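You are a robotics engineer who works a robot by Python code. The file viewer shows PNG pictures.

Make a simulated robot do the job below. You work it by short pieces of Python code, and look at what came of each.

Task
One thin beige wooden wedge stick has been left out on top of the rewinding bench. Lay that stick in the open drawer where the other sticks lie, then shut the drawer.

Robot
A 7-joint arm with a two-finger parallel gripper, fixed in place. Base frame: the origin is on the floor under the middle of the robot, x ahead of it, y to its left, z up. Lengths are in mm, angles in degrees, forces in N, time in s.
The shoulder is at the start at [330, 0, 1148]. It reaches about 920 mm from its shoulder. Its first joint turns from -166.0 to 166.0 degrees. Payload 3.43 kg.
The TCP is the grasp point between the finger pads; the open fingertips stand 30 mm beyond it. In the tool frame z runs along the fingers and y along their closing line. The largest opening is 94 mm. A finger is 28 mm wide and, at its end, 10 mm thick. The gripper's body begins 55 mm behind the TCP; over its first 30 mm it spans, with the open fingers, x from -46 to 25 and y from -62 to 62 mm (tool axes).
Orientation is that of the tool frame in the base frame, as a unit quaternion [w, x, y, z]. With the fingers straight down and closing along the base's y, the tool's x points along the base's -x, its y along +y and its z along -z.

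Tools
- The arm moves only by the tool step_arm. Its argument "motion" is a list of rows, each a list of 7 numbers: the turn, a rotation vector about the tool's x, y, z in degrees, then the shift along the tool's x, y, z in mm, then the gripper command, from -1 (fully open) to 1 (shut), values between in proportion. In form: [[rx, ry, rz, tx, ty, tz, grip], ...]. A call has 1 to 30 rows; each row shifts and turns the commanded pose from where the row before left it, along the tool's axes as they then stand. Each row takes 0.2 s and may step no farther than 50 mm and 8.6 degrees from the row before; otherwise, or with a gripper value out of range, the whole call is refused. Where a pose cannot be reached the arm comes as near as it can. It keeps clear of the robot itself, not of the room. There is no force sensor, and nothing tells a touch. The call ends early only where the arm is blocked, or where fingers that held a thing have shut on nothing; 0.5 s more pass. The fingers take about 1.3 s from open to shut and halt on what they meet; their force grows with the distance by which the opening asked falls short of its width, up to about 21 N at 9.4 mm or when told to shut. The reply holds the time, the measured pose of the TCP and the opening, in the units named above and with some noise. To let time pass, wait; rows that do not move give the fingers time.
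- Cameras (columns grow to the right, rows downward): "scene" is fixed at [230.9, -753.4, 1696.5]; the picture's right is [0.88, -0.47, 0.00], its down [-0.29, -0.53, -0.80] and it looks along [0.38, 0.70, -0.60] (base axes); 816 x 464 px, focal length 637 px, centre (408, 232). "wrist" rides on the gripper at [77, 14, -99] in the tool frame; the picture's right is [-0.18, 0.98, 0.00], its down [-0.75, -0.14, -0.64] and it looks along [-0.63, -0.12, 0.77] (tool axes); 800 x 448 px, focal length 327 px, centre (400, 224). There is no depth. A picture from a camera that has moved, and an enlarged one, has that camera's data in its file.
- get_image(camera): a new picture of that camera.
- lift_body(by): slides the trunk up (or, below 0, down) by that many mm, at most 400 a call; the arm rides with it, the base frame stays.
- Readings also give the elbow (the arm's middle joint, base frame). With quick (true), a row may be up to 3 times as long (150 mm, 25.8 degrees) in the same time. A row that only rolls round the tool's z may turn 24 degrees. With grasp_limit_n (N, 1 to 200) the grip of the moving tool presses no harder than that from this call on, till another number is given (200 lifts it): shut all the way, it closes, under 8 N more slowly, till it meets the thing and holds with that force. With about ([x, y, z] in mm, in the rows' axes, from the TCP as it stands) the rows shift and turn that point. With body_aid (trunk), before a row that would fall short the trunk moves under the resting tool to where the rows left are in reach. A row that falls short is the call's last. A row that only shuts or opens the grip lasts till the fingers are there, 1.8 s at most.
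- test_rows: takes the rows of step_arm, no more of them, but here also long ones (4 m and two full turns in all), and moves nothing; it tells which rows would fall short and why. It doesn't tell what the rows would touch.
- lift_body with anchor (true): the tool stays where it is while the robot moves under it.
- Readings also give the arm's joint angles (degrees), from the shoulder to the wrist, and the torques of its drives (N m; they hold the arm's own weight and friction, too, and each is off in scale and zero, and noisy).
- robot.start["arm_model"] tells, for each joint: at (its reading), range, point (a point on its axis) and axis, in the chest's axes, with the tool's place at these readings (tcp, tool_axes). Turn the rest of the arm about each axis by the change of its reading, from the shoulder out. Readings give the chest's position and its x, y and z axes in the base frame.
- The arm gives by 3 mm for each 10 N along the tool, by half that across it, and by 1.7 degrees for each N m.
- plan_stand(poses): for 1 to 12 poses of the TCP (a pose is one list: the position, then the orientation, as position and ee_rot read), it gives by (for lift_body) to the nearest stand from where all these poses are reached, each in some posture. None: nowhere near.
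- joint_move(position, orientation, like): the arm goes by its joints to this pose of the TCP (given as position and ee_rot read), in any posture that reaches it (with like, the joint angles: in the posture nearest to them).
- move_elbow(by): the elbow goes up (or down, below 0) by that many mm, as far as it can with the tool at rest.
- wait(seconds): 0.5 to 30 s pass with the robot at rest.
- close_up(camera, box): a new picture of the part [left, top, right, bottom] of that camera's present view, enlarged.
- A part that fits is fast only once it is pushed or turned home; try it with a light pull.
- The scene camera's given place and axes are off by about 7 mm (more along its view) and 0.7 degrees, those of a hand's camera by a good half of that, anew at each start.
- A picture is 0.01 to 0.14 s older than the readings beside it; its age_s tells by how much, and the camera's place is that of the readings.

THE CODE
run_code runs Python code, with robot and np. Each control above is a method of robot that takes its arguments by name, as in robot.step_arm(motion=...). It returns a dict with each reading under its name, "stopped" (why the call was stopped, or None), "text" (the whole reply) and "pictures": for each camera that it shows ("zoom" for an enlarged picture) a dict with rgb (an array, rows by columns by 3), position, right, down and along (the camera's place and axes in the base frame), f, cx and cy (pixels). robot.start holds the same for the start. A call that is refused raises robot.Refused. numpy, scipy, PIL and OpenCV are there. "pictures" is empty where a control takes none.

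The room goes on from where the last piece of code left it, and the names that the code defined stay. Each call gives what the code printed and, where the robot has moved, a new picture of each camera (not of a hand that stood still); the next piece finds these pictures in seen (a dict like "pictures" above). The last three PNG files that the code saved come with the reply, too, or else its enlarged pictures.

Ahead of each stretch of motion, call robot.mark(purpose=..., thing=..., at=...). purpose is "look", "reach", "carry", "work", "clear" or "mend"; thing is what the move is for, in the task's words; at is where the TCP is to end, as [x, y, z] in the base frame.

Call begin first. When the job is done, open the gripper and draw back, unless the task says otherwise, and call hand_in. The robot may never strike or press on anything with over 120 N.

Request:
begin()

```text
The code runs in /workdir/runs/start0.
t: 0.0
position: [440.7, 323.1, 1056.5]
ee_rot: [0.0, 0.0, 1.0, 0.0]
width: 93.8
joint angles: [-125.5, 83.0, 65.0, 119.9, -96.6, -115.2, 5.6]
joint torques: [0.37, 15.54, -8.24, -0.22, -1.07, 0.06, 0.06]
elbow: [142.2, 321.3, 1115.3]
trunk travel left (down, up): [-343.0, 267.0]
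chest position: [329.9, 1.5, 1148.3]
chest axes: [[1.0, 0.0, -0.0001], [0.0, 1.0, -0.0001], [0.0001, 0.0001, 1.0]]
at 0 s; pictures: scene, wrist
```

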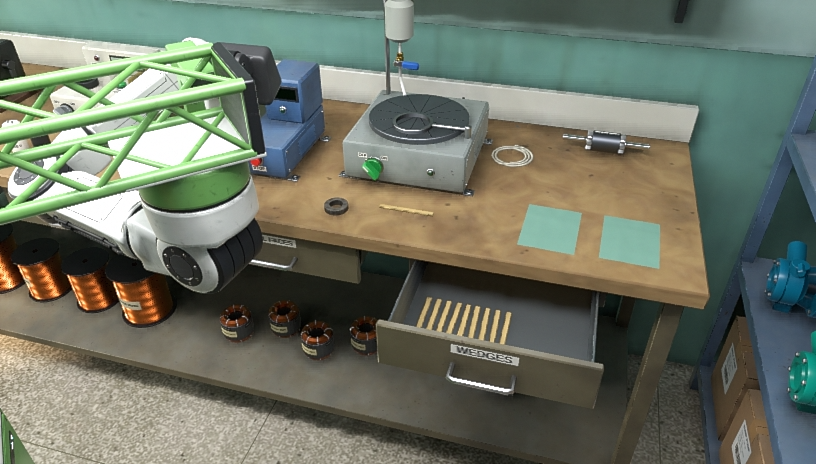

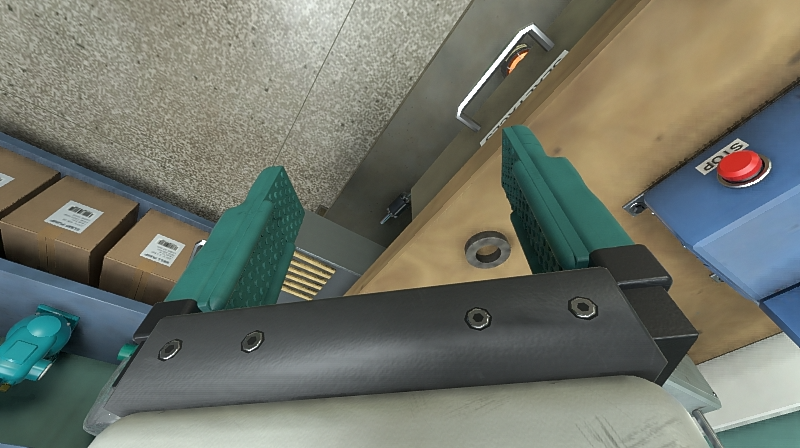

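```python
import json
s=robot.start
print({k:v for k,v in s.items() if k not in('pictures','text')})
for c,p in s['pictures'].items(): print(c,{k:v for k,v in p.items() if k!='rgb'})
from PIL import Image
def save(p,n): Image.fromarray(p['rgb'].astype('uint8')).save(n)
z1=robot.close_up(camera='scene',box=[340,170,476,248])['pictures']['zoom']
z2=robot.close_up(camera='scene',box=[360,250,632,420])['pictures']['zoom']
print({k:v for k,v in z1.items() if k!='rgb'},z1['rgb'].shape)
```

```text
{'stopped': None, 't': 0.0, 'position': [440.7, 323.1, 1056.5], 'ee_rot': [0.0, 0.0, 1.0, 0.0], 'width': 93.8, 'joint angles': [-125.5, 83.0, 65.0, 119.9, -96.6, -115.2, 5.6], 'joint torques': [0.37, 15.54, -8.24, -0.22, -1.07, 0.06, 0.06], 'elbow': [142.2, 321.3, 1115.3], 'trunk travel left (down, up)': [-343.0, 267.0], 'chest position': [329.9, 1.5, 1148.3], 'chest axes': [[1.0, 0.0, -0.0001], [0.0, 1.0, -0.0001], [0.0001, 0.0001, 1.0]], 'arm_model': {'at': [-125.46, 82.98, 64.95, 119.92, -96.57, -115.17, 5.64], 'range': [[-164.0, 164.0], [-66.0, 124.0], [-147.0, 147.0], [2.0, 147.0], [-164.0, 164.0], [-115.0, 115.0], [-172.0, 172.0]], 'point': [[-0.1, -0.2, 100.2], [-0.1, -0.2, 0.2], [-64.2, 89.8, -13.4], [-187.1, 321.1, -29.3], [-97.8, 367.3, 19.3], [110.1, 322.9, 114.5], [110.1, 322.9, 44.5]], 'axis': [[0.0001, 0.0001, -1.0], [0.8146, 0.5801, 0.0001], [-0.5757, 0.8085, -0.1222], [0.4092, 0.1555, -0.8991], [0.9007, 0.0887, 0.4253], [0.0981, -0.9952, -0.0002], [0.0, 0.0002, -1.0]], 'slides': [False, False, False, False, False, False, False], 'tcp': [110.1, 322.9, -90.5], 'tool_axes': [[-1.0, 0.0001, 0.0], [0.0001, 1.0, 0.0002], [0.0, 0.0002, -1.0]]}}
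scene {'position': array([ 230.9, -753.4, 1696.5]), 'right': array([ 0.8804, -0.4742,  0.    ]), 'down': array([-0.2868, -0.5325, -0.7964]), 'along': array([ 0.3776,  0.7011, -0.6048]), 'f': 637.4, 'cx': 408.0, 'cy': 232.0, 'age_s': 0.111}
wrist {'position': array([ 362.7,  336.9, 1156.4]), 'right': array([ 0.1838,  0.983 , -0.0011]), 'down': array([ 0.7539, -0.1403,  0.6417]), 'along': array([ 0.6306, -0.1188, -0.767 ]), 'f': 326.9, 'cx': 400.0, 'cy': 224.0, 'age_s': 0.115}
{'position': array([ 230.9, -753.4, 1696.5]), 'right': array([ 0.8804, -0.4742,  0.    ]), 'down': array([-0.2868, -0.5325, -0.7964]), 'along': array([ 0.3776,  0.7011, -0.6048]), 'f': 3791.8, 'cx': 408.0, 'cy': 368.8, 'age_s': 0.111} (464, 816, 3)
at 0 s; pictures: 002_zoom.png, 003_zoom.png
```

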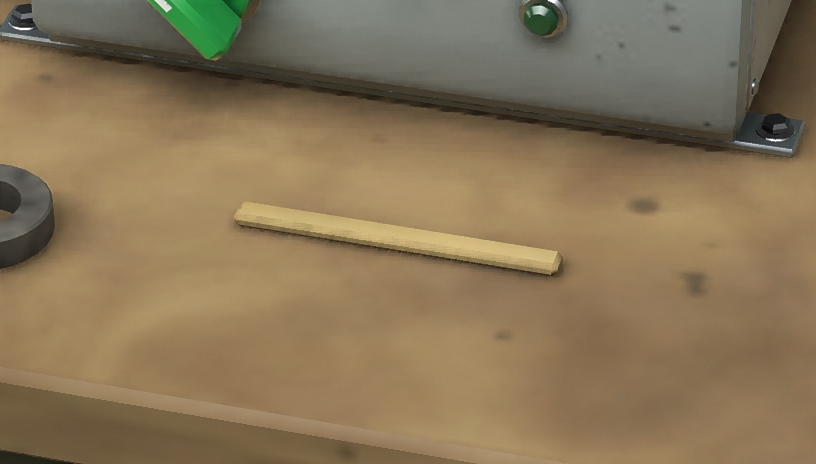

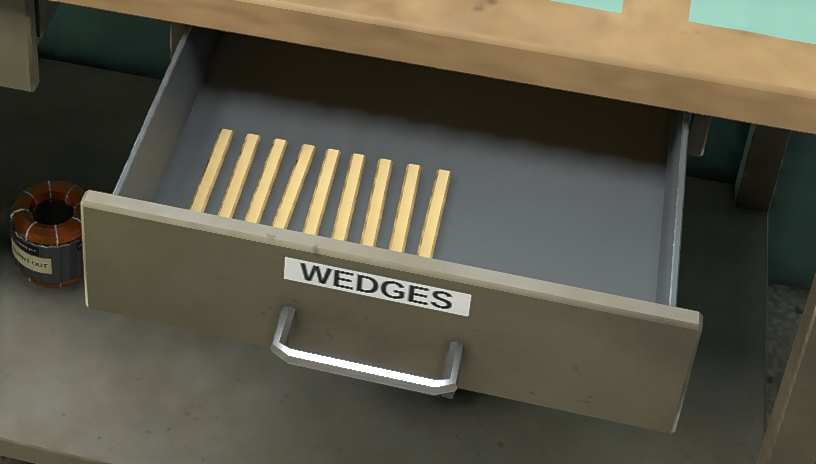

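```python
def ray(p,u,v):
    d=np.array(p['along'])+(u-p['cx'])/p['f']*np.array(p['right'])+(v-p['cy'])/p['f']*np.array(p['down'])
    return np.array(p['position'],float),d/np.linalg.norm(d)
def onz(p,u,v,z):
    o,d=ray(p,u,v); return o+d*(z-o[2])/d[2]
def tri(*obs):
    A=np.zeros((3,3));b=np.zeros(3)
    for p,u,v in obs:
        o,d=ray(p,u,v);M=np.eye(3)-np.outer(d,d);A+=M;b+=M@o
    x=np.linalg.solve(A,b)
    return x,[np.linalg.norm(np.cross(x-ray(p,u,v)[0],ray(p,u,v)[1])) for p,u,v in obs]
def proj(p,x):
    r=np.array(x)-p['position'];a=r@p['along']
    return np.array([p['cx']+p['f']*(r@p['right'])/a,p['cy']+p['f']*(r@p['down'])/a])
np.set_printoptions(precision=1,suppress=True)
S0=s['pictures']['scene'];W0=s['pictures']['wrist']
zs=robot.close_up(camera='scene',box=[235,145,371,222])['pictures']['zoom']
zw=robot.close_up(camera='wrist',box=[440,120,800,322])['pictures']['zoom']
zw2=robot.close_up(camera='wrist',box=[230,190,430,302])['pictures']['zoom']
print(tri((S0,337,205),(W0,488,249)))
```

```text
(array([663.1, 391.2, 858.5]), [np.float64(4.112578144335706), np.float64(4.112578144335374)])
at 0 s; pictures: 004_zoom.png, 005_zoom.png, 006_zoom.png
```

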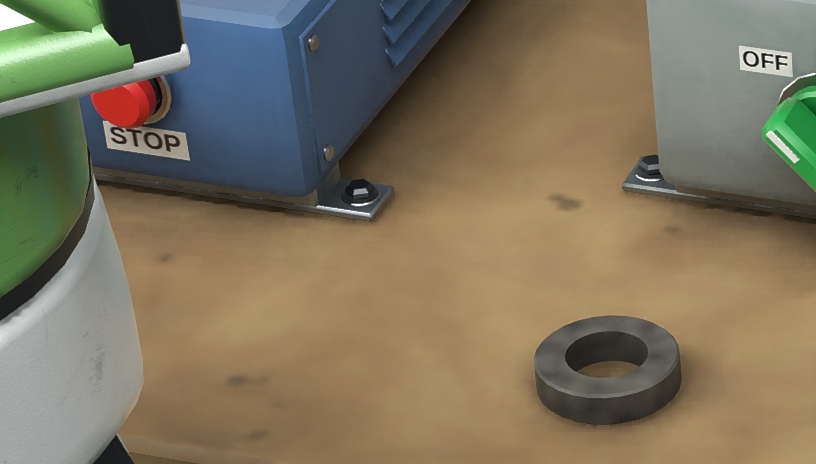

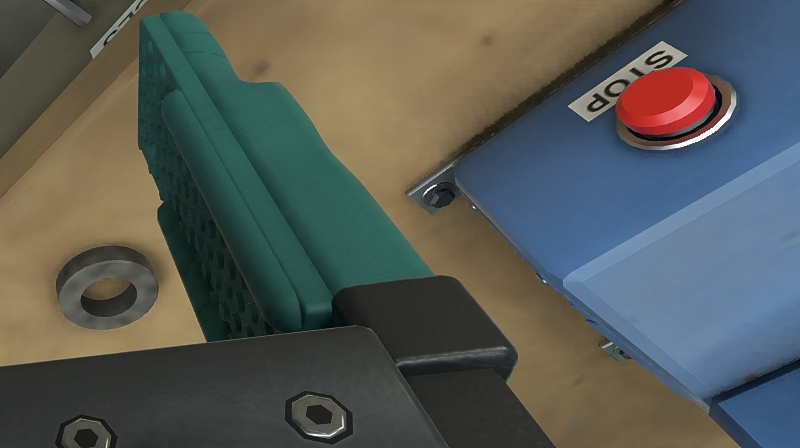

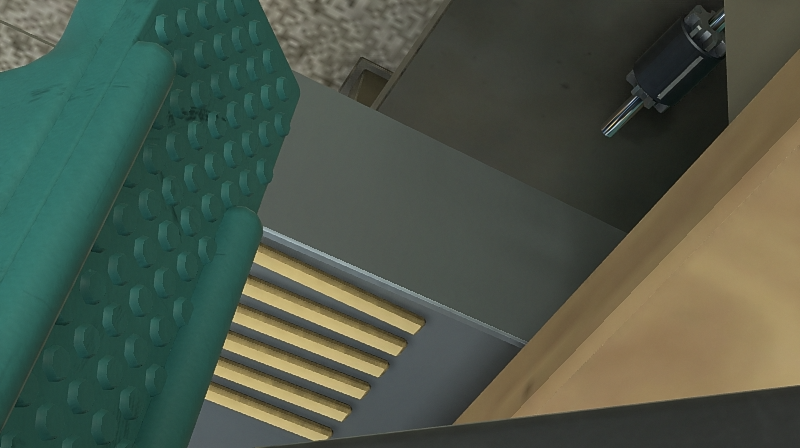

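```python
print('ring top',tri((zs,607,353),(zw,108,295)))
print('bolt',tri((zs,360,187),(zw,440,197)))
print('foot',tri((zs,373,213),(zw,406,193)))
print('stop',tri((zs,116,104),(zw,662,95)))
for a,b in [((227,131),(424,324)),((253,136),(405,346)),((280,141),(387,368)),((308,146),(369,390)),((333,151),(350,412))]:
    print('stick end',tri((z2,*a),(zw2,*b)))
for H in (845,850):
    print(H,'stick',onz(z1,240,210,H+4),onz(z1,557,259,H+4))
    print('edge',onz(z1,0,372,H),onz(z1,560,460,H),onz(S0,708,294,H),onz(S0,689,144,H))
    print('edge w',onz(zw2,540,410,H),onz(zw2,800,142,H),onz(W0,640,10,H))
```

```text
ring top (array([661.2, 389.2, 865.5]), [np.float64(5.365099777335854), np.float64(5.365099777335744)])
bolt (array([621.1, 551.4, 864.3]), [np.float64(6.86069734646224), np.float64(6.860697346462215)])
foot (array([621.5, 539.1, 857.9]), [np.float64(6.447647019936498), np.float64(6.4476470199361255)])
stop (array([534. , 573.5, 919.1]), [np.float64(8.933895294165612), np.float64(8.93389529416565)])
stick end (array([772.5, 134.3, 742.2]), [np.float64(15.700001089462072), np.float64(15.700001089462125)])
stick end (array([788. , 120.1, 740.8]), [np.float64(14.994734251143594), np.float64(14.994734251143544)])
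stick end (array([804.2, 105.8, 739.3]), [np.float64(14.318047242283416), np.float64(14.318047242283189)])
stick end (array([820.9,  91. , 737.9]), [np.float64(13.589456660864931), np.float64(13.589456660865059)])
stick end (array([835.1,  76.3, 738.3]), [np.float64(13.50559518021017), np.float64(13.505595180210118)])
845 stick [750.9 350.6 849. ] [843.5 263.3 849. ]
edge [628.4 303.7 845. ] [785. 160. 845.] [1184.5 -221.6  845. ] [1616.6  219.8  845. ]
edge w [741.3 212.1 845. ] [628. 325. 845.] [434. 519. 845.]
850 stick [747.8 344.1 854. ] [839.9 257.3 854. ]
edge [626.  297.5 850. ] [781.7 154.6 850. ] [1178.9 -224.7  850. ] [1608.5  214.1  850. ]
edge w [735.2 214.1 850. ] [623.7 325.2 850. ] [432.9 516.1 850. ]
at 0 s; pictures: none, as the robot has not moved
```

```python
from scipy.spatial.transform import Rotation as R, Slerp
A=[(227,131),(253,136),(280,141),(308,146),(333,151),(359,155),(385,160),(414,166),(444,171)]
B=[(424,324),(405,346),(387,368),(369,390),(350,412),(331,434)]
for sh in (0,1,2):
    print(sh,[tri((z2,*A[i+sh]),(zw2,*B[i])) for i in (0,4)])
e=np.array([1,-1,0])/2**.5;n=np.array([1,1,0])/2**.5
def en(x): return np.array([x@e,x@n,x[2]])
H=855
print('stick',en(onz(z1,240,210,H+4)),en(onz(z1,557,259,H+4)))
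print('machine front',en(onz(z1,50,40,H)),en(onz(z1,730,146,H)))
print('edge',en(onz(z1,0,372,H)),en(onz(S0,708,294,H)))
for zt in (790,800,810):
    print(zt,'front top',en(onz(z2,85,193,zt)),en(onz(z2,701,314,zt)),'left wall',en(onz(z2,115,192,zt-10)),en(onz(z2,189,27,zt-10)))
print('closed drawer',[en(onz(S0,360,252,zt)) for zt in (790,800,810)])
def Rz(a): return R.from_euler('z',a,degrees=True)
R0=R.from_quat([0,1,0,0])
def q(r): x=r.as_quat(); return [float(x[3]),*map(float,x[:3])]
def rq(w): return R.from_quat([*w[1:],w[0]])
Rg=Rz(-45)*R0;Rp=Rz(45)*R0
print(robot.plan_stand(poses=[[790,302,980,*q(Rg)],[790,302,886,*q(Rg)],[850,-30,930,*q(Rp)],[850,-30,750,*q(Rp)]])['text'])
```

```text
0 [(array([772.5, 134.3, 742.2]), [np.float64(15.700001089462072), np.float64(15.700001089462125)]), (array([835.1,  76.3, 738.3]), [np.float64(13.50559518021017), np.float64(13.505595180210118)])]
1 [(array([791.2, 127.8, 729.3]), [np.float64(11.923042099378415), np.float64(11.923042099378442)]), (array([853.6,  68.8, 727.2]), [np.float64(9.763465026072602), np.float64(9.763465026072618)])]
2 [(array([810.9, 121. , 715.8]), [np.float64(7.873522492451944), np.float64(7.873522492451945)]), (array([872.5,  61. , 715.5]), [np.float64(6.324998477734007), np.float64(6.32499847773381)])]
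stick [287.9 765.3 859. ] [413.6 769.  859. ]
machine front [171.  864.9 855. ] [458.3 868.9 855. ]
edge [235. 647. 855.] [990.8 668.5 855. ]
790 front top [379.1 477.3 790. ] [814.8 488.7 790. ] left wall [396.5 494.  780. ] [395.9 692.2 780. ]
800 front top [382.6 468.  800. ] [813.5 479.2 800. ] left wall [399.7 484.5 790. ] [399.1 680.6 790. ]
810 front top [386.1 458.6 810. ] [812.2 469.7 810. ] left wall [403.  475.1 800. ] [402.4 669.  800. ]
closed drawer [array([270.8, 671.1, 790. ]), array([275.5, 659.6, 800. ]), array([280.2, 648.2, 810. ])]
by: 0.0
at 0 s; pictures: scene, wrist
```

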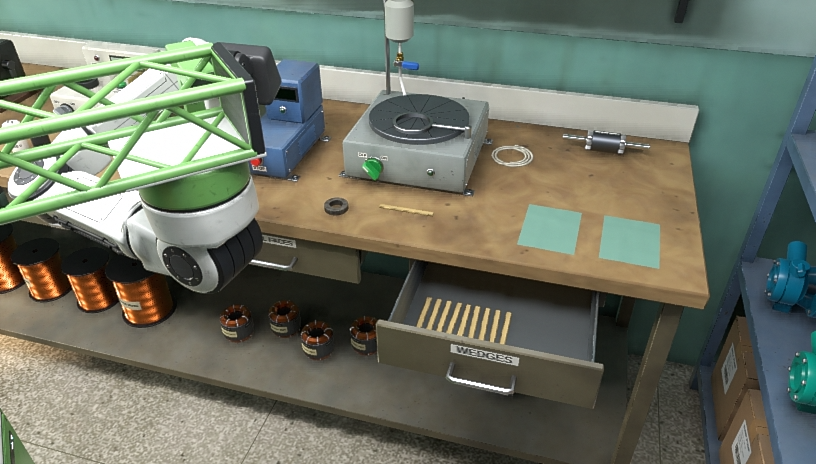

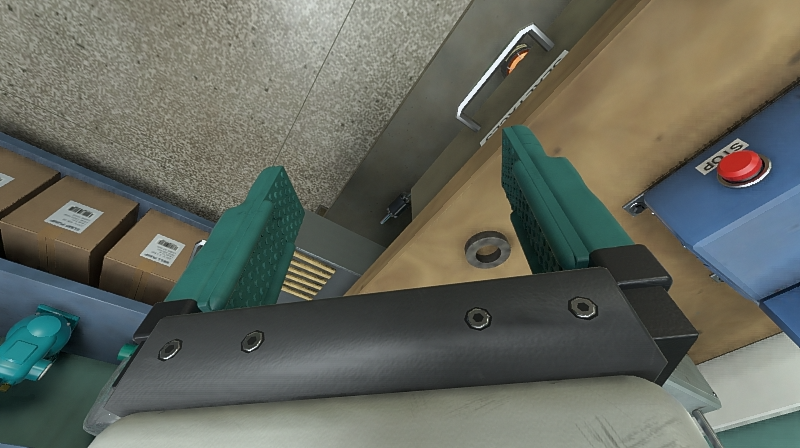

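```python
cur={'p':np.array(s['position'],float),'r':rq(s['ee_rot']),'g':-1.0}
def gw(w): return 1-2*w/94
def rows_from(poses,p0=None,r0=None):
    p=cur['p'] if p0 is None else p0; r=cur['r'] if r0 is None else r0
    out=[]
    for P,Rr,g in poses:
        out.append([*map(float,(r.inv()*Rr).as_rotvec(degrees=True)),*map(float,r.inv().apply(P-p)),float(g)])
        p,r=P,Rr
    return out
def bez(ctrl,r1,N,g=None,p0=None,r0=None,rspan=(0,1),g0=None):
    p0=cur['p'] if p0 is None else p0; r0=cur['r'] if r0 is None else r0
    g0=cur['g'] if g0 is None else g0
    g=g0 if g is None else g
    C=np.array([p0,*ctrl],float)
    from scipy.special import comb
    t=np.linspace(0,1,400);k=len(C)-1
    X=sum(comb(k,i)*((t**i)*(1-t)**(k-i))[:,None]*C[i] for i in range(k+1))
    L=np.r_[0,np.cumsum(np.linalg.norm(np.diff(X,axis=0),axis=1))]+t*1e-6;L/=L[-1]
    sl=Slerp([0,1],R.concatenate([r0,r1]));out=[]
    for i in range(1,N+1):
        u=i/N;u=0.35*u+0.65*(3*u*u-2*u**3)
        P=np.array([np.interp(u,L,X[:,j]) for j in range(3)])
        ur=np.clip((u-rspan[0])/(rspan[1]-rspan[0]),0,1)
        out.append((P,sl(ur),g))
    return out
def go(poses,**kw):
    rows=rows_from(poses)
    r=robot.step_arm(motion=rows,**kw)
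    cur['p'],cur['r'],cur['g']=poses[-1]
    print(r['text']);print('err',np.array(r['position'])-cur['p'],(rq(r['ee_rot'])*cur['r'].inv()).as_rotvec(degrees=True))
    return r
Rg=Rz(-44)*R0
P1=bez([[700,300,1056],[790,296,965]],Rg,14,g=gw(44))
print(np.array(rows_from(P1)))
print(robot.test_rows(motion=rows_from(P1+[(np.array([790,296,886.]),Rg,0),(np.array([790,296,950.]),Rg,0),(np.array([860,-40,930.]),Rp,0),(np.array([860,-40,735.]),Rp,0)]))['text'])
```

```text
[[  0.    0.    1.5 -12.7  -1.1   0.1   0.1]
 [  0.    0.    2.3 -19.1  -1.2   0.3   0.1]
 [  0.    0.    2.9 -24.3  -0.5   0.8   0.1]
 [  0.    0.    3.4 -28.5   0.9   1.6   0.1]
 [  0.    0.    3.8 -31.5   2.9   2.7   0.1]
 [  0.    0.    4.  -33.2   5.3   4.1   0.1]
 [  0.    0.    4.1 -33.5   7.8   5.8   0.1]
 [  0.    0.    4.1 -32.4  10.2   7.8   0.1]
 [  0.    0.    4.  -30.1  12.    9.8   0.1]
 [  0.    0.    3.8 -26.5  13.   11.6   0.1]
 [  0.    0.    3.4 -22.   12.8  13.    0.1]
 [  0.    0.    2.9 -17.   11.4  13.2   0.1]
 [  0.    0.    2.3 -11.9   9.   11.9   0.1]
 [  0.    0.    1.5  -7.1   5.9   8.8   0.1]]
would fall short: row 2, 3, 4, 5, 6, 7, 8, 9, 10, 11, 12, 13, 14, 15, 16, 17, 18 (row 2: the arm would meet the robot's body; short by 17.0 mm and 2.0 degrees; another posture of the arm reaches the last pose; with body_aid the robot looks for a place from which the rows are in reach)
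at 0 s; pictures: scene, wrist
```

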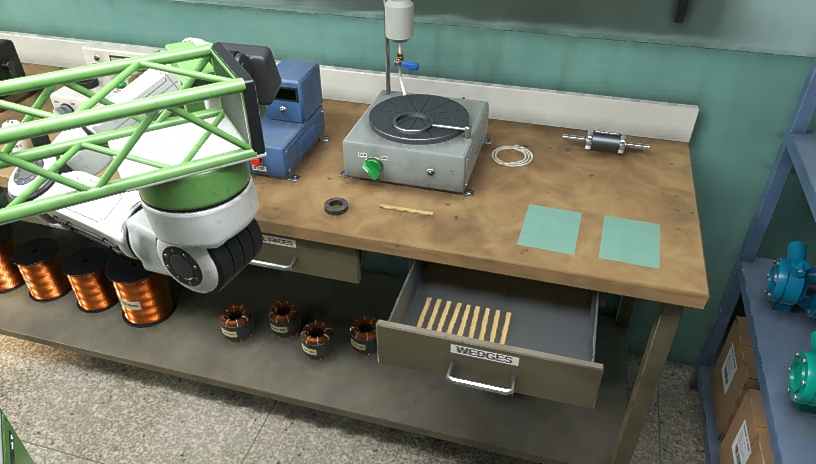

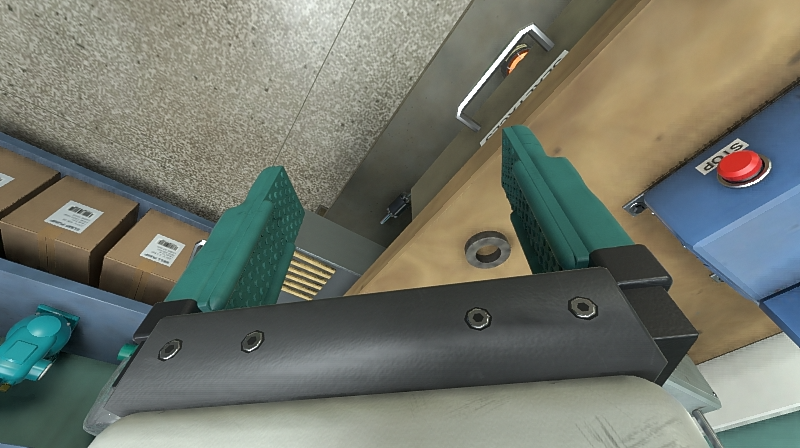

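```python
M=s['arm_model'];chest=np.array(s['chest position'])
at=np.array(M['at']);PT=np.array(M['point']);AX=np.array(M['axis']);RG=np.array(M['range'])
def fk(j,ch=None):
    ch=chest if ch is None else ch
    Rr=np.eye(3);t=np.zeros(3);pts=[]
    for i in range(7):
        pts.append(Rr@PT[i]+t+ch)
        Ri=R.from_rotvec(AX[i]/np.linalg.norm(AX[i])*np.radians(j[i]-at[i])).as_matrix()
        t=t+Rr@(PT[i]-Ri@PT[i]);Rr=Rr@Ri
    return Rr@np.array(M['tcp'])+t+ch,R.from_matrix(Rr@np.array(M['tool_axes']).T),np.array(pts)
from scipy.optimize import least_squares
def ik(P,Rr,j0,w=0.02,ch=None):
    def f(j):
        p,r,_=fk(j,ch);return np.r_[p-P,5*(r*Rr.inv()).as_rotvec(degrees=True),w*(j-j0)]
    o=least_squares(f,np.clip(j0,RG[:,0]+.1,RG[:,1]-.1),bounds=(RG[:,0],RG[:,1]))
    return o.x,np.linalg.norm(o.fun[:6])
for p in fk(at)[2]: print(p,proj(S0,p))
j=at
for P,Rr,g in P1:
    j,er=ik(P,Rr,j);print(j,round(er,1),fk(j)[2][3])
def T(poses): return robot.test_rows(motion=rows_from(poses))['text']
p0=cur['p']
for d in ([40,0,0],[40,0,-20],[40,20,0],[40,20,-30],[0,0,-50],[0,40,0],[100,0,-40]):
    print(d,T([(p0+np.array(d),R0,-1)]))
```

```text
[ 329.8    1.3 1248.5] [201.9 176.1]
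[ 329.8    1.3 1148.5] [215.8 236.4]
[ 265.7   91.3 1134.9] [158.5 223.6]
[ 142.8  322.6 1119. ] [ 58.  179.7]
[ 232.1  368.8 1167.6] [102.2 130.3]
[ 440.   324.4 1262.8] [218.   64.4]
[ 440.   324.4 1192.8] [225.  101.8]
[-123.3   83.2   65.4  119.6  -96.4 -114.7    5.3] 0.0 [ 155.1  329.5 1120.2]
[-120.2   83.7   65.9  118.5  -96.1 -114.1    5.5] 0.0 [ 173.1  338.7 1123. ]
[-116.3   84.3   66.6  117.   -95.6 -113.4    6. ] 0.0 [ 196.5  348.9 1126.3]
[-111.8   84.8   67.5  114.8  -94.9 -112.6    7.1] 0.0 [ 224.3  358.5 1129.5]
[-106.9   85.4   68.5  112.   -93.8 -111.6    8.9] 0.0 [ 255.2  366.3 1132.3]
[-101.9   85.8   69.7  108.6  -92.5 -110.6   11.4] 0.0 [ 287.7  371.6 1134.5]
[ -96.9   86.1   70.9  104.7  -91.1 -109.5   14.7] 0.0 [ 320.4  373.9 1135.7]
[ -92.1   86.3   72.2  100.4  -89.5 -108.2   18.5] 0.0 [ 352.   373.4 1135.9]
[ -87.6   86.2   73.5   96.   -87.8 -106.8   22.7] 0.0 [ 381.4  370.4 1134.8]
[ -83.5   86.    74.8   91.5  -86.3 -105.3   27. ] 0.0 [ 407.6  365.7 1132.4]
[ -80.    85.6   76.    87.4  -84.8 -103.8   31.2] 0.0 [ 429.8  360.  1128.9]
[ -77.2   85.    77.    83.8  -83.5 -102.3   34.9] 0.0 [ 447.4  354.4 1124.7]
[ -75.2   84.4   77.9   81.   -82.5 -101.    37.9] 0.0 [ 460.1  349.6 1120.5]
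[ -73.9   84.    78.4   79.2  -81.8 -100.2   40. ] 0.0 [ 468.   346.3 1117.2]
[40, 0, 0] every row is in reach
[40, 0, -20] every row is in reach
[40, 20, 0] every row is in reach
[40, 20, -30] every row is in reach
[0, 0, -50] every row is in reach
[0, 40, 0] every row is in reach
[100, 0, -40] every row is in reach
at 0 s; pictures: scene, wrist
```

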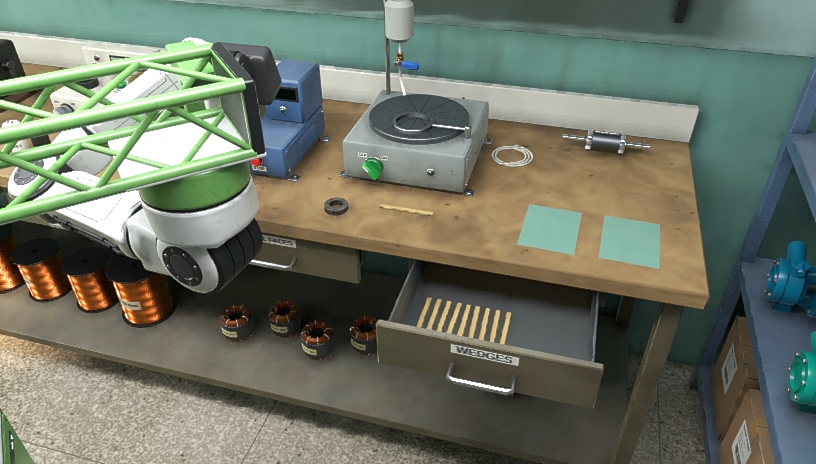

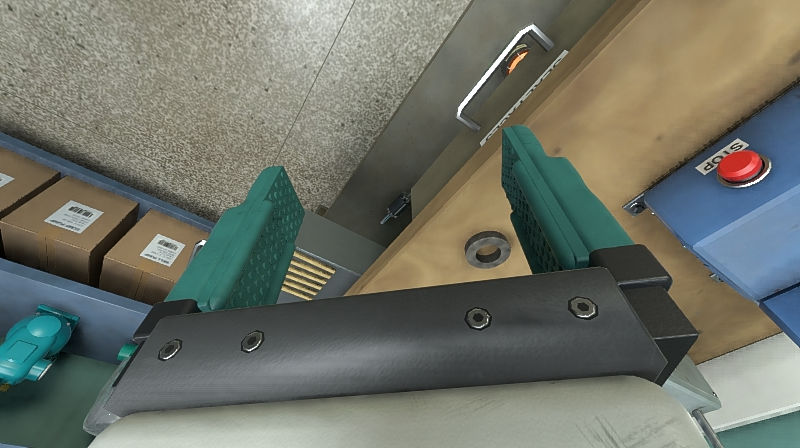

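```python
tail=[(np.array([790,296,886.]),Rg,0),(np.array([790,296,950.]),Rg,0),(np.array([860,-40,930.]),Rp,0),(np.array([860,-40,735.]),Rp,0)]
for rs in (0.1,0.25,0.4):
    P1=bez([[700,305,1020],[790,296,965]],Rg,14,g=gw(44),rspan=(rs,1))
    print(rs,T(P1+tail))
```

```text
0.1 would fall short: row 2 (row 2: the arm would meet the robot's body; short by 12.0 mm and 0.0 degrees; another posture of the arm reaches the last pose; with body_aid the robot looks for a place from which the rows are in reach)
0.25 would fall short: row 2 (row 2: the arm would meet the robot's body; short by 12.0 mm and 0.0 degrees; another posture of the arm reaches the last pose; with body_aid the robot looks for a place from which the rows are in reach)
0.4 would fall short: row 2 (row 2: the arm would meet the robot's body; short by 12.0 mm and 0.0 degrees; another posture of the arm reaches the last pose; with body_aid the robot looks for a place from which the rows are in reach)
at 0 s; pictures: scene, wrist
```

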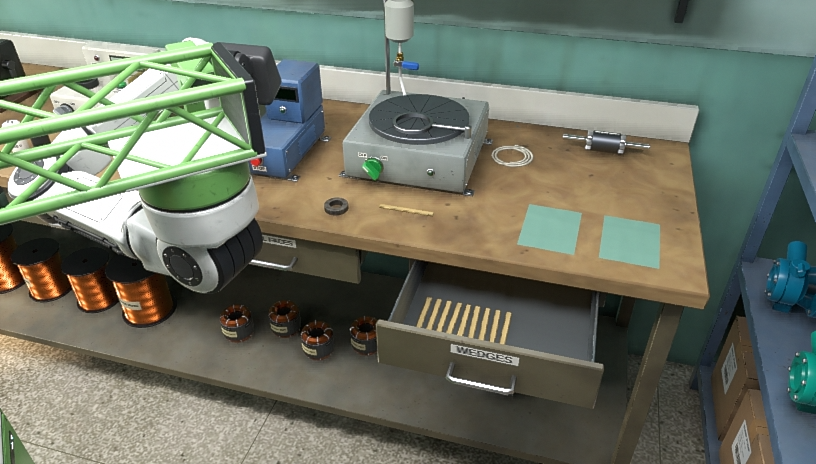

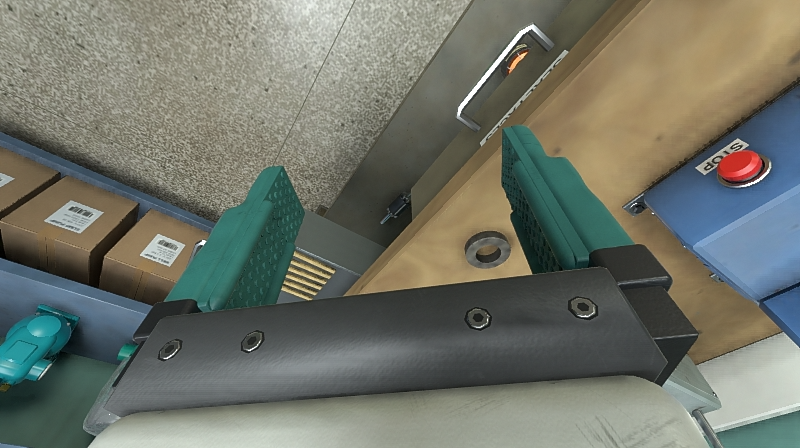

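```python
cands={}
cands['a']=bez([[520,320,1020],[720,300,1020],[790,296,965]],Rg,13,g=gw(44),rspan=(.15,1))
cands['b']=bez([[700,305,1010],[790,296,965]],Rg,14,g=gw(44),rspan=(.15,1))[1:]
cands['c']=bez([[700,305,1000],[790,296,965]],Rg,11,g=gw(44),rspan=(.15,1))
for k,v in cands.items(): print(k,T(v+tail))
```

```text
a every row is in reach
b every row is in reach
c every row is in reach
at 0 s; pictures: scene, wrist
```

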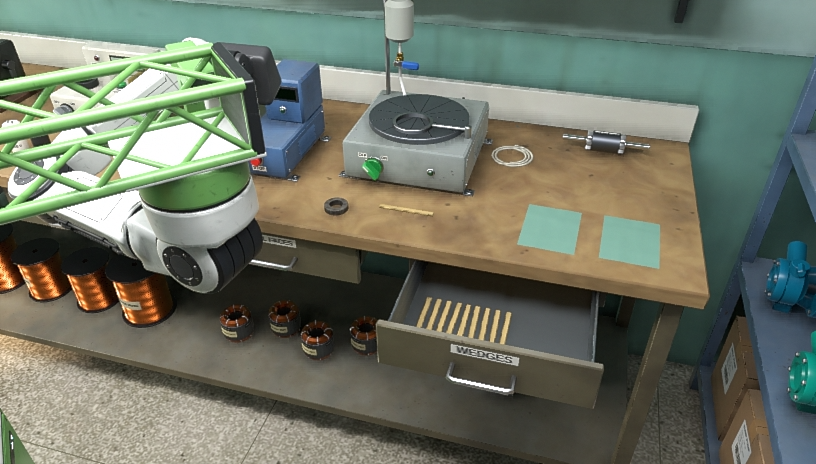

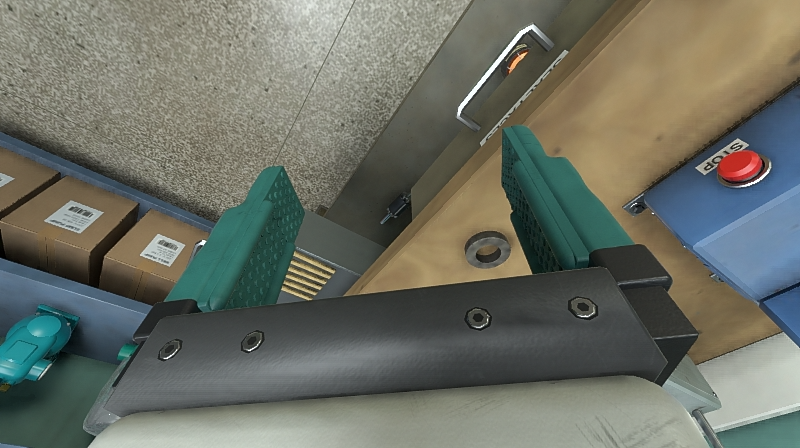

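```python
robot.mark(purpose='reach',thing='wooden wedge stick',at=[790,296,965])
r1=go(cands['a'])
W1=robot.get_image(camera='wrist')['pictures']['wrist']
print({k:v for k,v in W1.items() if k!='rgb'})
```

```text
t: 3.7
position: [790.8, 296.0, 964.7]
ee_rot: [-0.002, 0.371, 0.928, 0.001]
width: 44.2
joint angles: [-73.1, 80.6, 73.3, 79.2, -77.1, -104.4, 40.6]
joint torques: [0.57, 20.88, -9.71, 1.93, -1.17, 0.05, 0.06]
elbow: [469.8, 338.8, 1100.8]
joints allow a turn about the tool's z of: [20.0, -210.0]
trunk travel left (down, up): [-343.0, 267.0]
chest position: [330.0, 1.5, 1148.6]
chest axes: [[1.0, 0.0, -0.0002], [0.0, 1.0, -0.0001], [0.0002, 0.0001, 1.0]]
err [ 0.8  0.  -0.3] [0.2 0.2 0.4]
{'position': array([ 744.9,  361.1, 1066. ]), 'right': array([ 0.8,  0.6, -0. ]), 'down': array([ 0.4, -0.6,  0.6]), 'along': array([ 0.4, -0.5, -0.8]), 'f': 326.9, 'cx': 400.0, 'cy': 224.0, 'age_s': 0.118}
at 4 s; pictures: scene, wrist
```

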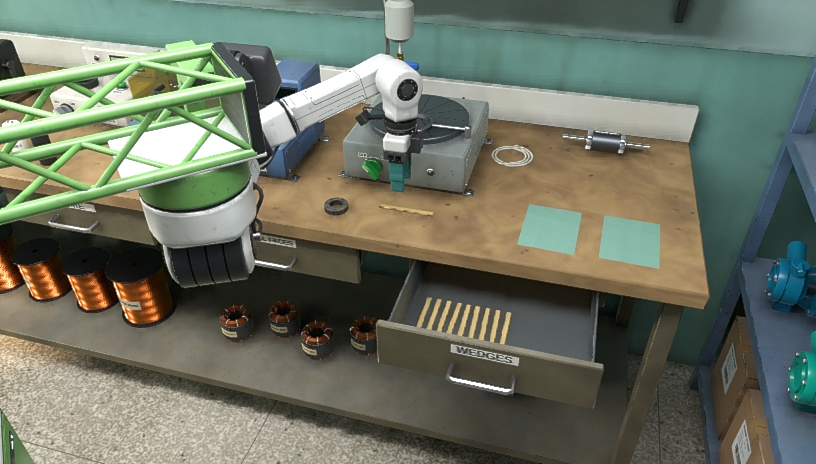

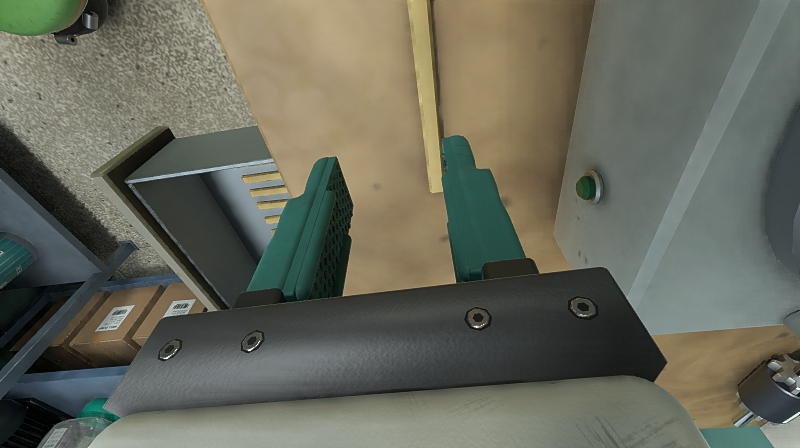

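```python
zw3=robot.close_up(camera='wrist',box=[200,0,600,224])['pictures']['zoom']
zw4=robot.close_up(camera='wrist',box=[60,110,360,278])['pictures']['zoom']
zs3=robot.close_up(camera='scene',box=[310,110,486,210])['pictures']['zoom']
print(tri((z1,557,259),(W1,436,191)))
for H in (850,855,860): print(en(onz(W1,436,191,H+4)),en(onz(W1,418,0,H+4)),'edge',en(onz(W1,203,0,H)),en(onz(W1,290,195,H)))
```

```text
(array([846.9, 261.8, 852.1]), [np.float64(4.580131321973951), np.float64(4.580131321973889)])
[417.1 786.3 854. ] [292.6 788.3 854. ] edge [273.8 672.3 850. ] [404.6 670.7 850. ]
[413.7 786.2 859. ] [292.1 788.2 859. ] edge [273.7 674.8 855. ] [401.6 673.3 855. ]
[410.2 786.1 864. ] [291.6 788.  864. ] edge [273.7 677.4 860. ] [398.5 675.9 860. ]
at 4 s; pictures: 030_zoom.png, 031_zoom.png, 032_zoom.png
```

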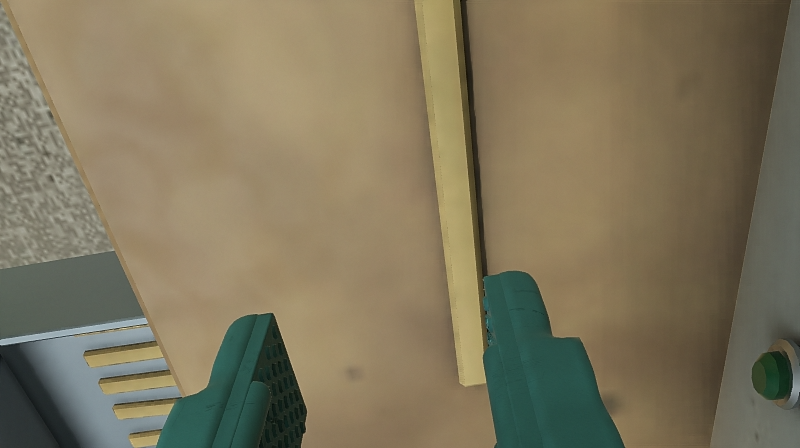

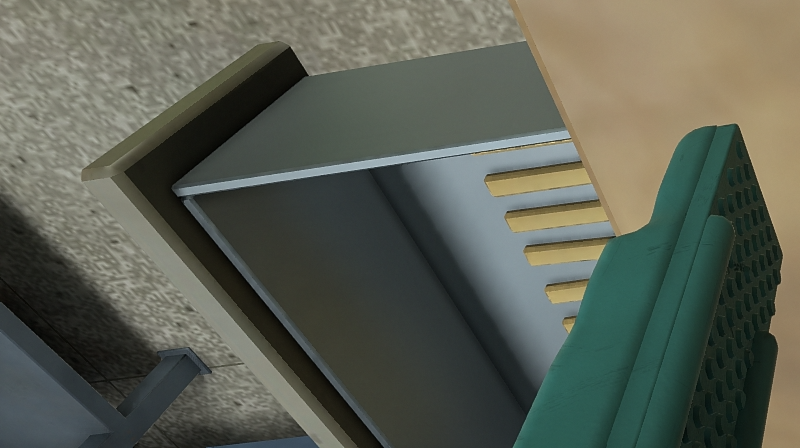

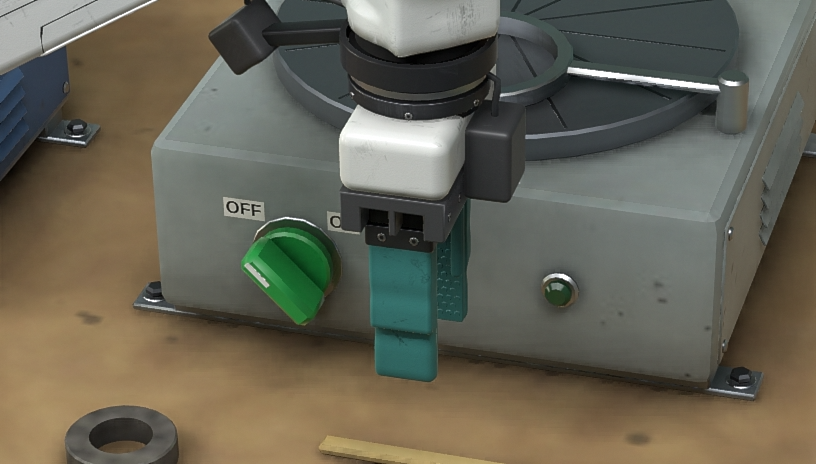

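```python
def pose(r): return np.array(r['position'],float),rq(r['ee_rot'])
T0=pose(s);T1=pose(r1)
for nm,p,Tt,x in [('sc',zs3,T1,[0,-32,30]),('sc',zs3,T1,[14,-32,30]),('sc',zs3,T1,[-14,-32,30]),('w',zw3,T1,[14,-22.1,30]),('w',zw3,T1,[14,22.1,30]),('w',zw3,T1,[-14,-22.1,30]),('w0',zw,T0,[14,46.9,30]),('w0',zw2,T0,[-14,-46.9,30]),('w0',W0,T0,[14,-46.9,30])]:
    print(nm,x,proj(p,Tt[0]+Tt[1].apply(x)))
za=robot.close_up(camera='wrist',box=[290,120,490,232])['pictures']['zoom']
zb=robot.close_up(camera='wrist',box=[500,150,700,262])['pictures']['zoom']
for x in ([14,-22.1,30],[14,22.1,30],[-14,-22.1,30]): print(proj(za,T1[0]+T1[1].apply(x)))
for p in (W1,zw3,zw4,za,zb): print(p['position'],np.array(p['along'])*1000)
```

```text
sc [0, -32, 30] [426.1 364.9]
sc [14, -32, 30] [397.4 360.5]
sc [-14, -32, 30] [455.  369.4]
w [14, -22.1, 30] [288.1 312.2]
w [14, 22.1, 30] [486.2 277.4]
w [-14, -22.1, 30] [321.3 411.2]
w0 [14, 46.9, 30] [149.7  18.9]
w0 [-14, -46.9, 30] [342.   92.5]
w0 [14, -46.9, 30] [293.9 164.9]
[216.3 144.4]
[612.5  74.9]
[282.6 342.4]
[ 744.9  361.1 1066. ] [ 372.5 -520.2 -768.5]
[ 744.9  361.1 1066. ] [ 372.5 -520.2 -768.5]
[ 744.9  361.1 1066. ] [ 372.5 -520.2 -768.5]
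[ 744.9  361.1 1066. ] [ 372.5 -520.2 -768.5]
[ 744.9  361.1 1066. ] [ 372.5 -520.2 -768.5]
at 4 s; pictures: 033_zoom.png, 034_zoom.png
```

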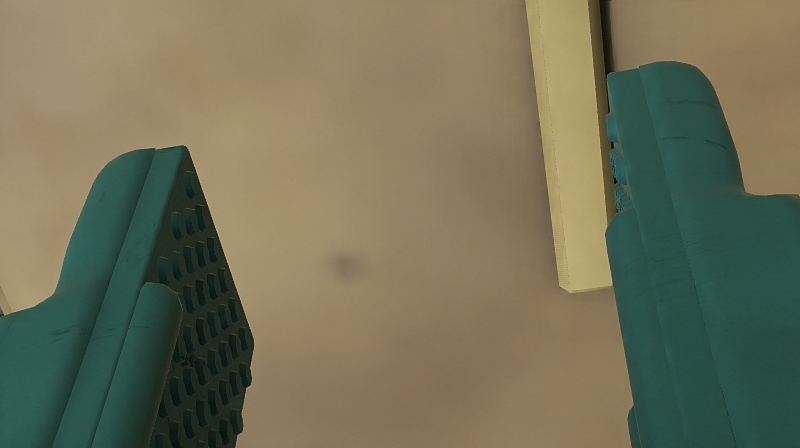

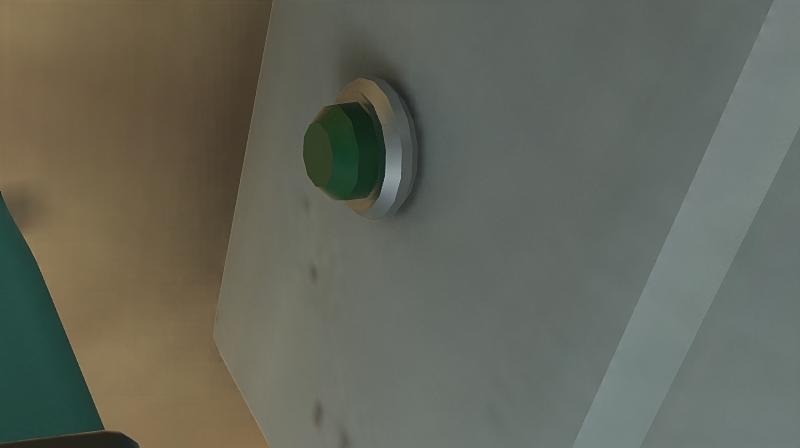

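```python
def corr(p,Tt,x):
    o=dict(p)
    if Tt is None:
        dR=R.from_rotvec(x[3:6],degrees=True);o['position']=p['position']+x[0:3]
    else:
        dR=R.from_rotvec(Tt[1].apply(x[9:12]),degrees=True);o['position']=p['position']+Tt[1].apply(x[6:9])
    for k in('right','down','along'):o[k]=dR.apply(np.array(p[k]))
    return o
F={ # name: (height above bench or None, observations (pic,T,u,v,sigma))
'ring':(None,[(zs,None,607,353,2),(zw,T0,108,295,2)]),
'bolt':(None,[(zs,None,360,187,2),(zw,T0,442,198,2)]),
'foot':(3,[(zs,None,373,213,2),(zw,T0,406,193,2)]),
'stop':(None,[(zs,None,116,104,3),(zw,T0,660,93,4)]),
'stain':(0,[(z1,None,503,335,2),(za,T1,347,267,3)]),
'stain2':(0,[(zs,None,164,257,2),(zw,T0,487,41,2)]),
'stain3':(0,[(zs,None,238,380,3),(zw,T0,260,68,3)]),
'lamp':(None,[(z1,None,540,21,2),(zb,T1,318,154,3)]),
'stickc':(0,[(z1,None,551,275,2),(za,T1,559,286,3)]),
'dfront':(None,[(z2,None,83,199,3),(zw4,T1,82,178,4)]),
'ds3':(None,[(z2,None,*A[2],3),(zw2,T0,*B[0],4)]),
'ds7':(None,[(z2,None,*A[6],3),(zw2,T0,*B[4],4)]),
}
G=[(zs3,None,T1,lambda d:[0,-32.5,30],406,380,3),
   (za,T1,T1,lambda d:[13.5,-22.1-d,30],186,145,6),(za,T1,T1,lambda d:[13.5,22.1+d,30],607,72,6),(za,T1,T1,lambda d:[-13.5,-22.1-d,30],254,342,6),
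   (zw,T0,T0,lambda d:[13.5,46.9+d,30],140,17,4),(zw2,T0,T0,lambda d:[-13.5,-46.9-d,30],299,90,6)]
def bundle(F,G):
    names=list(F)
    x0=np.r_[np.zeros(12),1.2,853,np.concatenate([tri(*[(o[0],o[2],o[3]) for o in F[k][1]])[0] for k in names])]
    def res(x,det=False):
        out=[x[0:3]/7,x[3:6]/.6,x[6:9]/3,x[9:12]/.35,[(x[12]-1)/1]]
        for i,k in enumerate(names):
            X=x[14+3*i:17+3*i];h,ob=F[k]
            rr=[(proj(corr(p,Tt,x),X)-[u,v])/sg for p,Tt,u,v,sg in ob]
            if h is not None: rr.append([(X[2]-x[13]-h)/.5])
            if det: print(k,X,en(X),np.concatenate(rr))
            out+=rr
        for p,Tc,Tt,fn,u,v,sg in G:
            out.append((proj(corr(p,Tc,x),Tt[0]+Tt[1].apply(fn(x[12])))-[u,v])/sg)
            if det: print('finger',out[-1])
        return np.concatenate(out)
    o=least_squares(res,x0,loss='soft_l1',f_scale=1.5);res(o.x,True)
    cov=np.linalg.inv(o.jac.T@o.jac)
    print(np.round(o.x[:14],2).tolist(),'sd',np.sqrt(np.diag(cov))[:14])
    return o.x
X=bundle(F,G)
```

```text
ring [671.9 394.8 863.2] [195.9 754.3 863.2] [-0.3  0.8  0.5  1.4]
bolt [635.7 565.5 857.4] [ 49.7 849.3 857.4] [ 0.  -0.  -0.  -0.1]
foot [634.6 550.3 852.9] [ 59.7 837.8 852.9] [-0.4  0.5  0.2  1.1 -0.1]
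stop [548.6 592.9 909.3] [-31.3 807.1 909.3] [ 0.3 -0.7 -0.4 -0.9]
stain [814.8 236.5 849.7] [408.9 743.4 849.7] [-0.5 -0.6 -0.1  0.5 -0.6]
stain2 [550.9 566.4 849.9] [-10.9 790.  849.9] [ 0.4 -0.6 -0.2 -0.8  0. ]
stain3 [547.1 467.7 849.9] [ 56.1 717.6 849.9] [-0.1 -0.2 -0.2  0.1 -0.1]
lamp [889.7 337.5 910.1] [390.4 867.8 910.1] [-0.1  0.2  0.1  0.1]
stickc [850.2 258.5 850.3] [418.5 784.  850.3] [ 1.2  0.5 -0.1 -1.1  0.8]
dfront [606.3  61.7 801. ] [385.1 472.4 801. ] [-0.5  0.   0.2  0.2]
ds3 [818.6 124.1 713.4] [491.1 666.5 713.4] [ 0.6 -1.1 -0.3 -0.9]
ds7 [880.3  63.3 712. ] [577.7 667.2 712. ] [ 0.3 -0.6 -0.2 -0.5]
finger [-0.3  0.4]
finger [-0.4  0.3]
finger [-0.8  0.2]
finger [-0.5 -0.4]
finger [1.2 0.2]
finger [1.7 0. ]
[0.44, 1.13, 0.31, 0.35, 0.1, -0.66, -1.94, 1.97, 0.49, -0.09, 0.29, -0.06, 1.16, 849.93] sd [6.2 5.2 6.  0.2 0.2 0.3 1.  0.9 1.6 0.3 0.2 0.2 0.5 1.6]
at 4 s; pictures: none, as the robot has not moved
```

```python
H=X[13]
c1=corr(z1,None,X);cw=corr(zw3,T1,X);c2=corr(z2,None,X);c4=corr(zw4,T1,X)
print('scene',en(onz(c1,236,224,H)),en(onz(c1,551,275,H)),en(onz(c1,245,202,H+6)),en(onz(c1,558,251,H+6)))
print('wrist near side',en(onz(cw,415,0,H+2)),en(onz(cw,459.5,383,H+2)),'far side',en(onz(cw,461,0,H+2)),en(onz(cw,482,270,H+2)))
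print('top face',en(onz(cw,424,0,H+6)),en(onz(cw,465,385,H+6)),en(onz(cw,454,0,H+6)),en(onz(cw,477,270,H+6)))
print('bench edge',en(onz(cw,0,5,H-3)),en(onz(cw,180,390,H-3)),en(onz(corr(S0,None,X),708,295,H-3)))
print('drawer front',en(onz(c2,83,199,801)),en(onz(c2,699,322,801)),'inner top',en(onz(c2,88,190,804)),en(onz(c2,700,311,804)))
print('wall', tri((c2,114,193),(c4,180,188)))
for zz in (712,): 
    print([en(onz(c2,*a,zz)) for a in A])
    print([en(onz(c4,*a,zz)) for a in [(489,190),(508,226),(528,259),(549,297)]])
    print('floor corner',en(onz(c4,370,170,zz-6)),en(onz(c4,525,410,zz-6)))
```

```text
scene [290.1 784.8 849.9] [417.3 784.8 849.9] [291.7 791.9 855.9] [417.9 792.8 855.9]
wrist near side [292.6 785.1 851.9] [418.2 784.  851.9] far side [294.6 797.4 851.9] [372.8 796.6 851.9]
top face [292.6 787.4 855.9] [416.7 786.  855.9] [293.9 795.3 855.9] [370.7 794.6 855.9]
bench edge [275.5 671.1 846.9] [406.6 672.3 846.9] [1000.8  678.   846.9]
drawer front [386.1 472.7 801. ] [817.  475.4 801. ] inner top [387.7 479.5 804. ] [816.8 482.5 804. ]
wall (array([632.1,  65.6, 790.8]), [np.float64(2.046526688615462), np.float64(2.046526688615382)])
[array([445.4, 663.4, 712. ]), array([467.5, 663.4, 712. ]), array([490.3, 663.6, 712. ]), array([513.7, 664. , 712. ]), array([534.6, 663.8, 712. ]), array([555.9, 664.9, 712. ]), array([577.3, 664.9, 712. ]), array([601.1, 664.4, 712. ]), array([625.3, 665.2, 712. ])]
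[array([459.4, 552.9, 712. ]), array([480.2, 552.6, 712. ]), array([500.7, 553.5, 712. ]), array([525.7, 553.6, 712. ])]
floor corner [443.  498.5 706. ] [609.2 499.4 706. ]
at 4 s; pictures: none, as the robot has not moved
```

```python
def EN(a,b,z): return a*e+b*n+np.array([0,0,z])
Rg=Rz(-45.4)*R0
Pg=EN(354,790.5,897)
robot.mark(purpose='reach',thing='wooden wedge stick',at=Pg.tolist())
r2=go(bez([EN(354,790.5,935),Pg],Rg,6,g=gw(32)))
W2=robot.get_image(camera='wrist')['pictures']['wrist'];T2=pose(r2)
zc=robot.close_up(camera='wrist',box=[250,150,550,318])['pictures']['zoom']
zd=robot.close_up(camera='scene',box=[340,170,476,248])['pictures']['zoom']
```

```text
t: 5.4
position: [807.7, 308.1, 896.7]
ee_rot: [0.001, 0.385, 0.923, -0.002]
width: 32.1
joint angles: [-71.8, 78.3, 80.2, 73.0, -76.1, -95.6, 45.7]
joint torques: [0.64, 20.85, -9.84, 1.8, -1.09, 0.16, 0.02]
elbow: [479.6, 336.3, 1078.2]
joints allow a turn about the tool's z of: [120.0, -220.0]
trunk travel left (down, up): [-343.0, 267.0]
chest position: [330.0, 1.5, 1148.4]
chest axes: [[1.0, 0.0, -0.0002], [0.0, 1.0, -0.0001], [0.0002, 0.0001, 1.0]]
err [-1.6 -0.6 -0.3] [-0.3 -0.   0.1]
at 5 s; pictures: scene, wrist, 037_zoom.png, 038_zoom.png
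```

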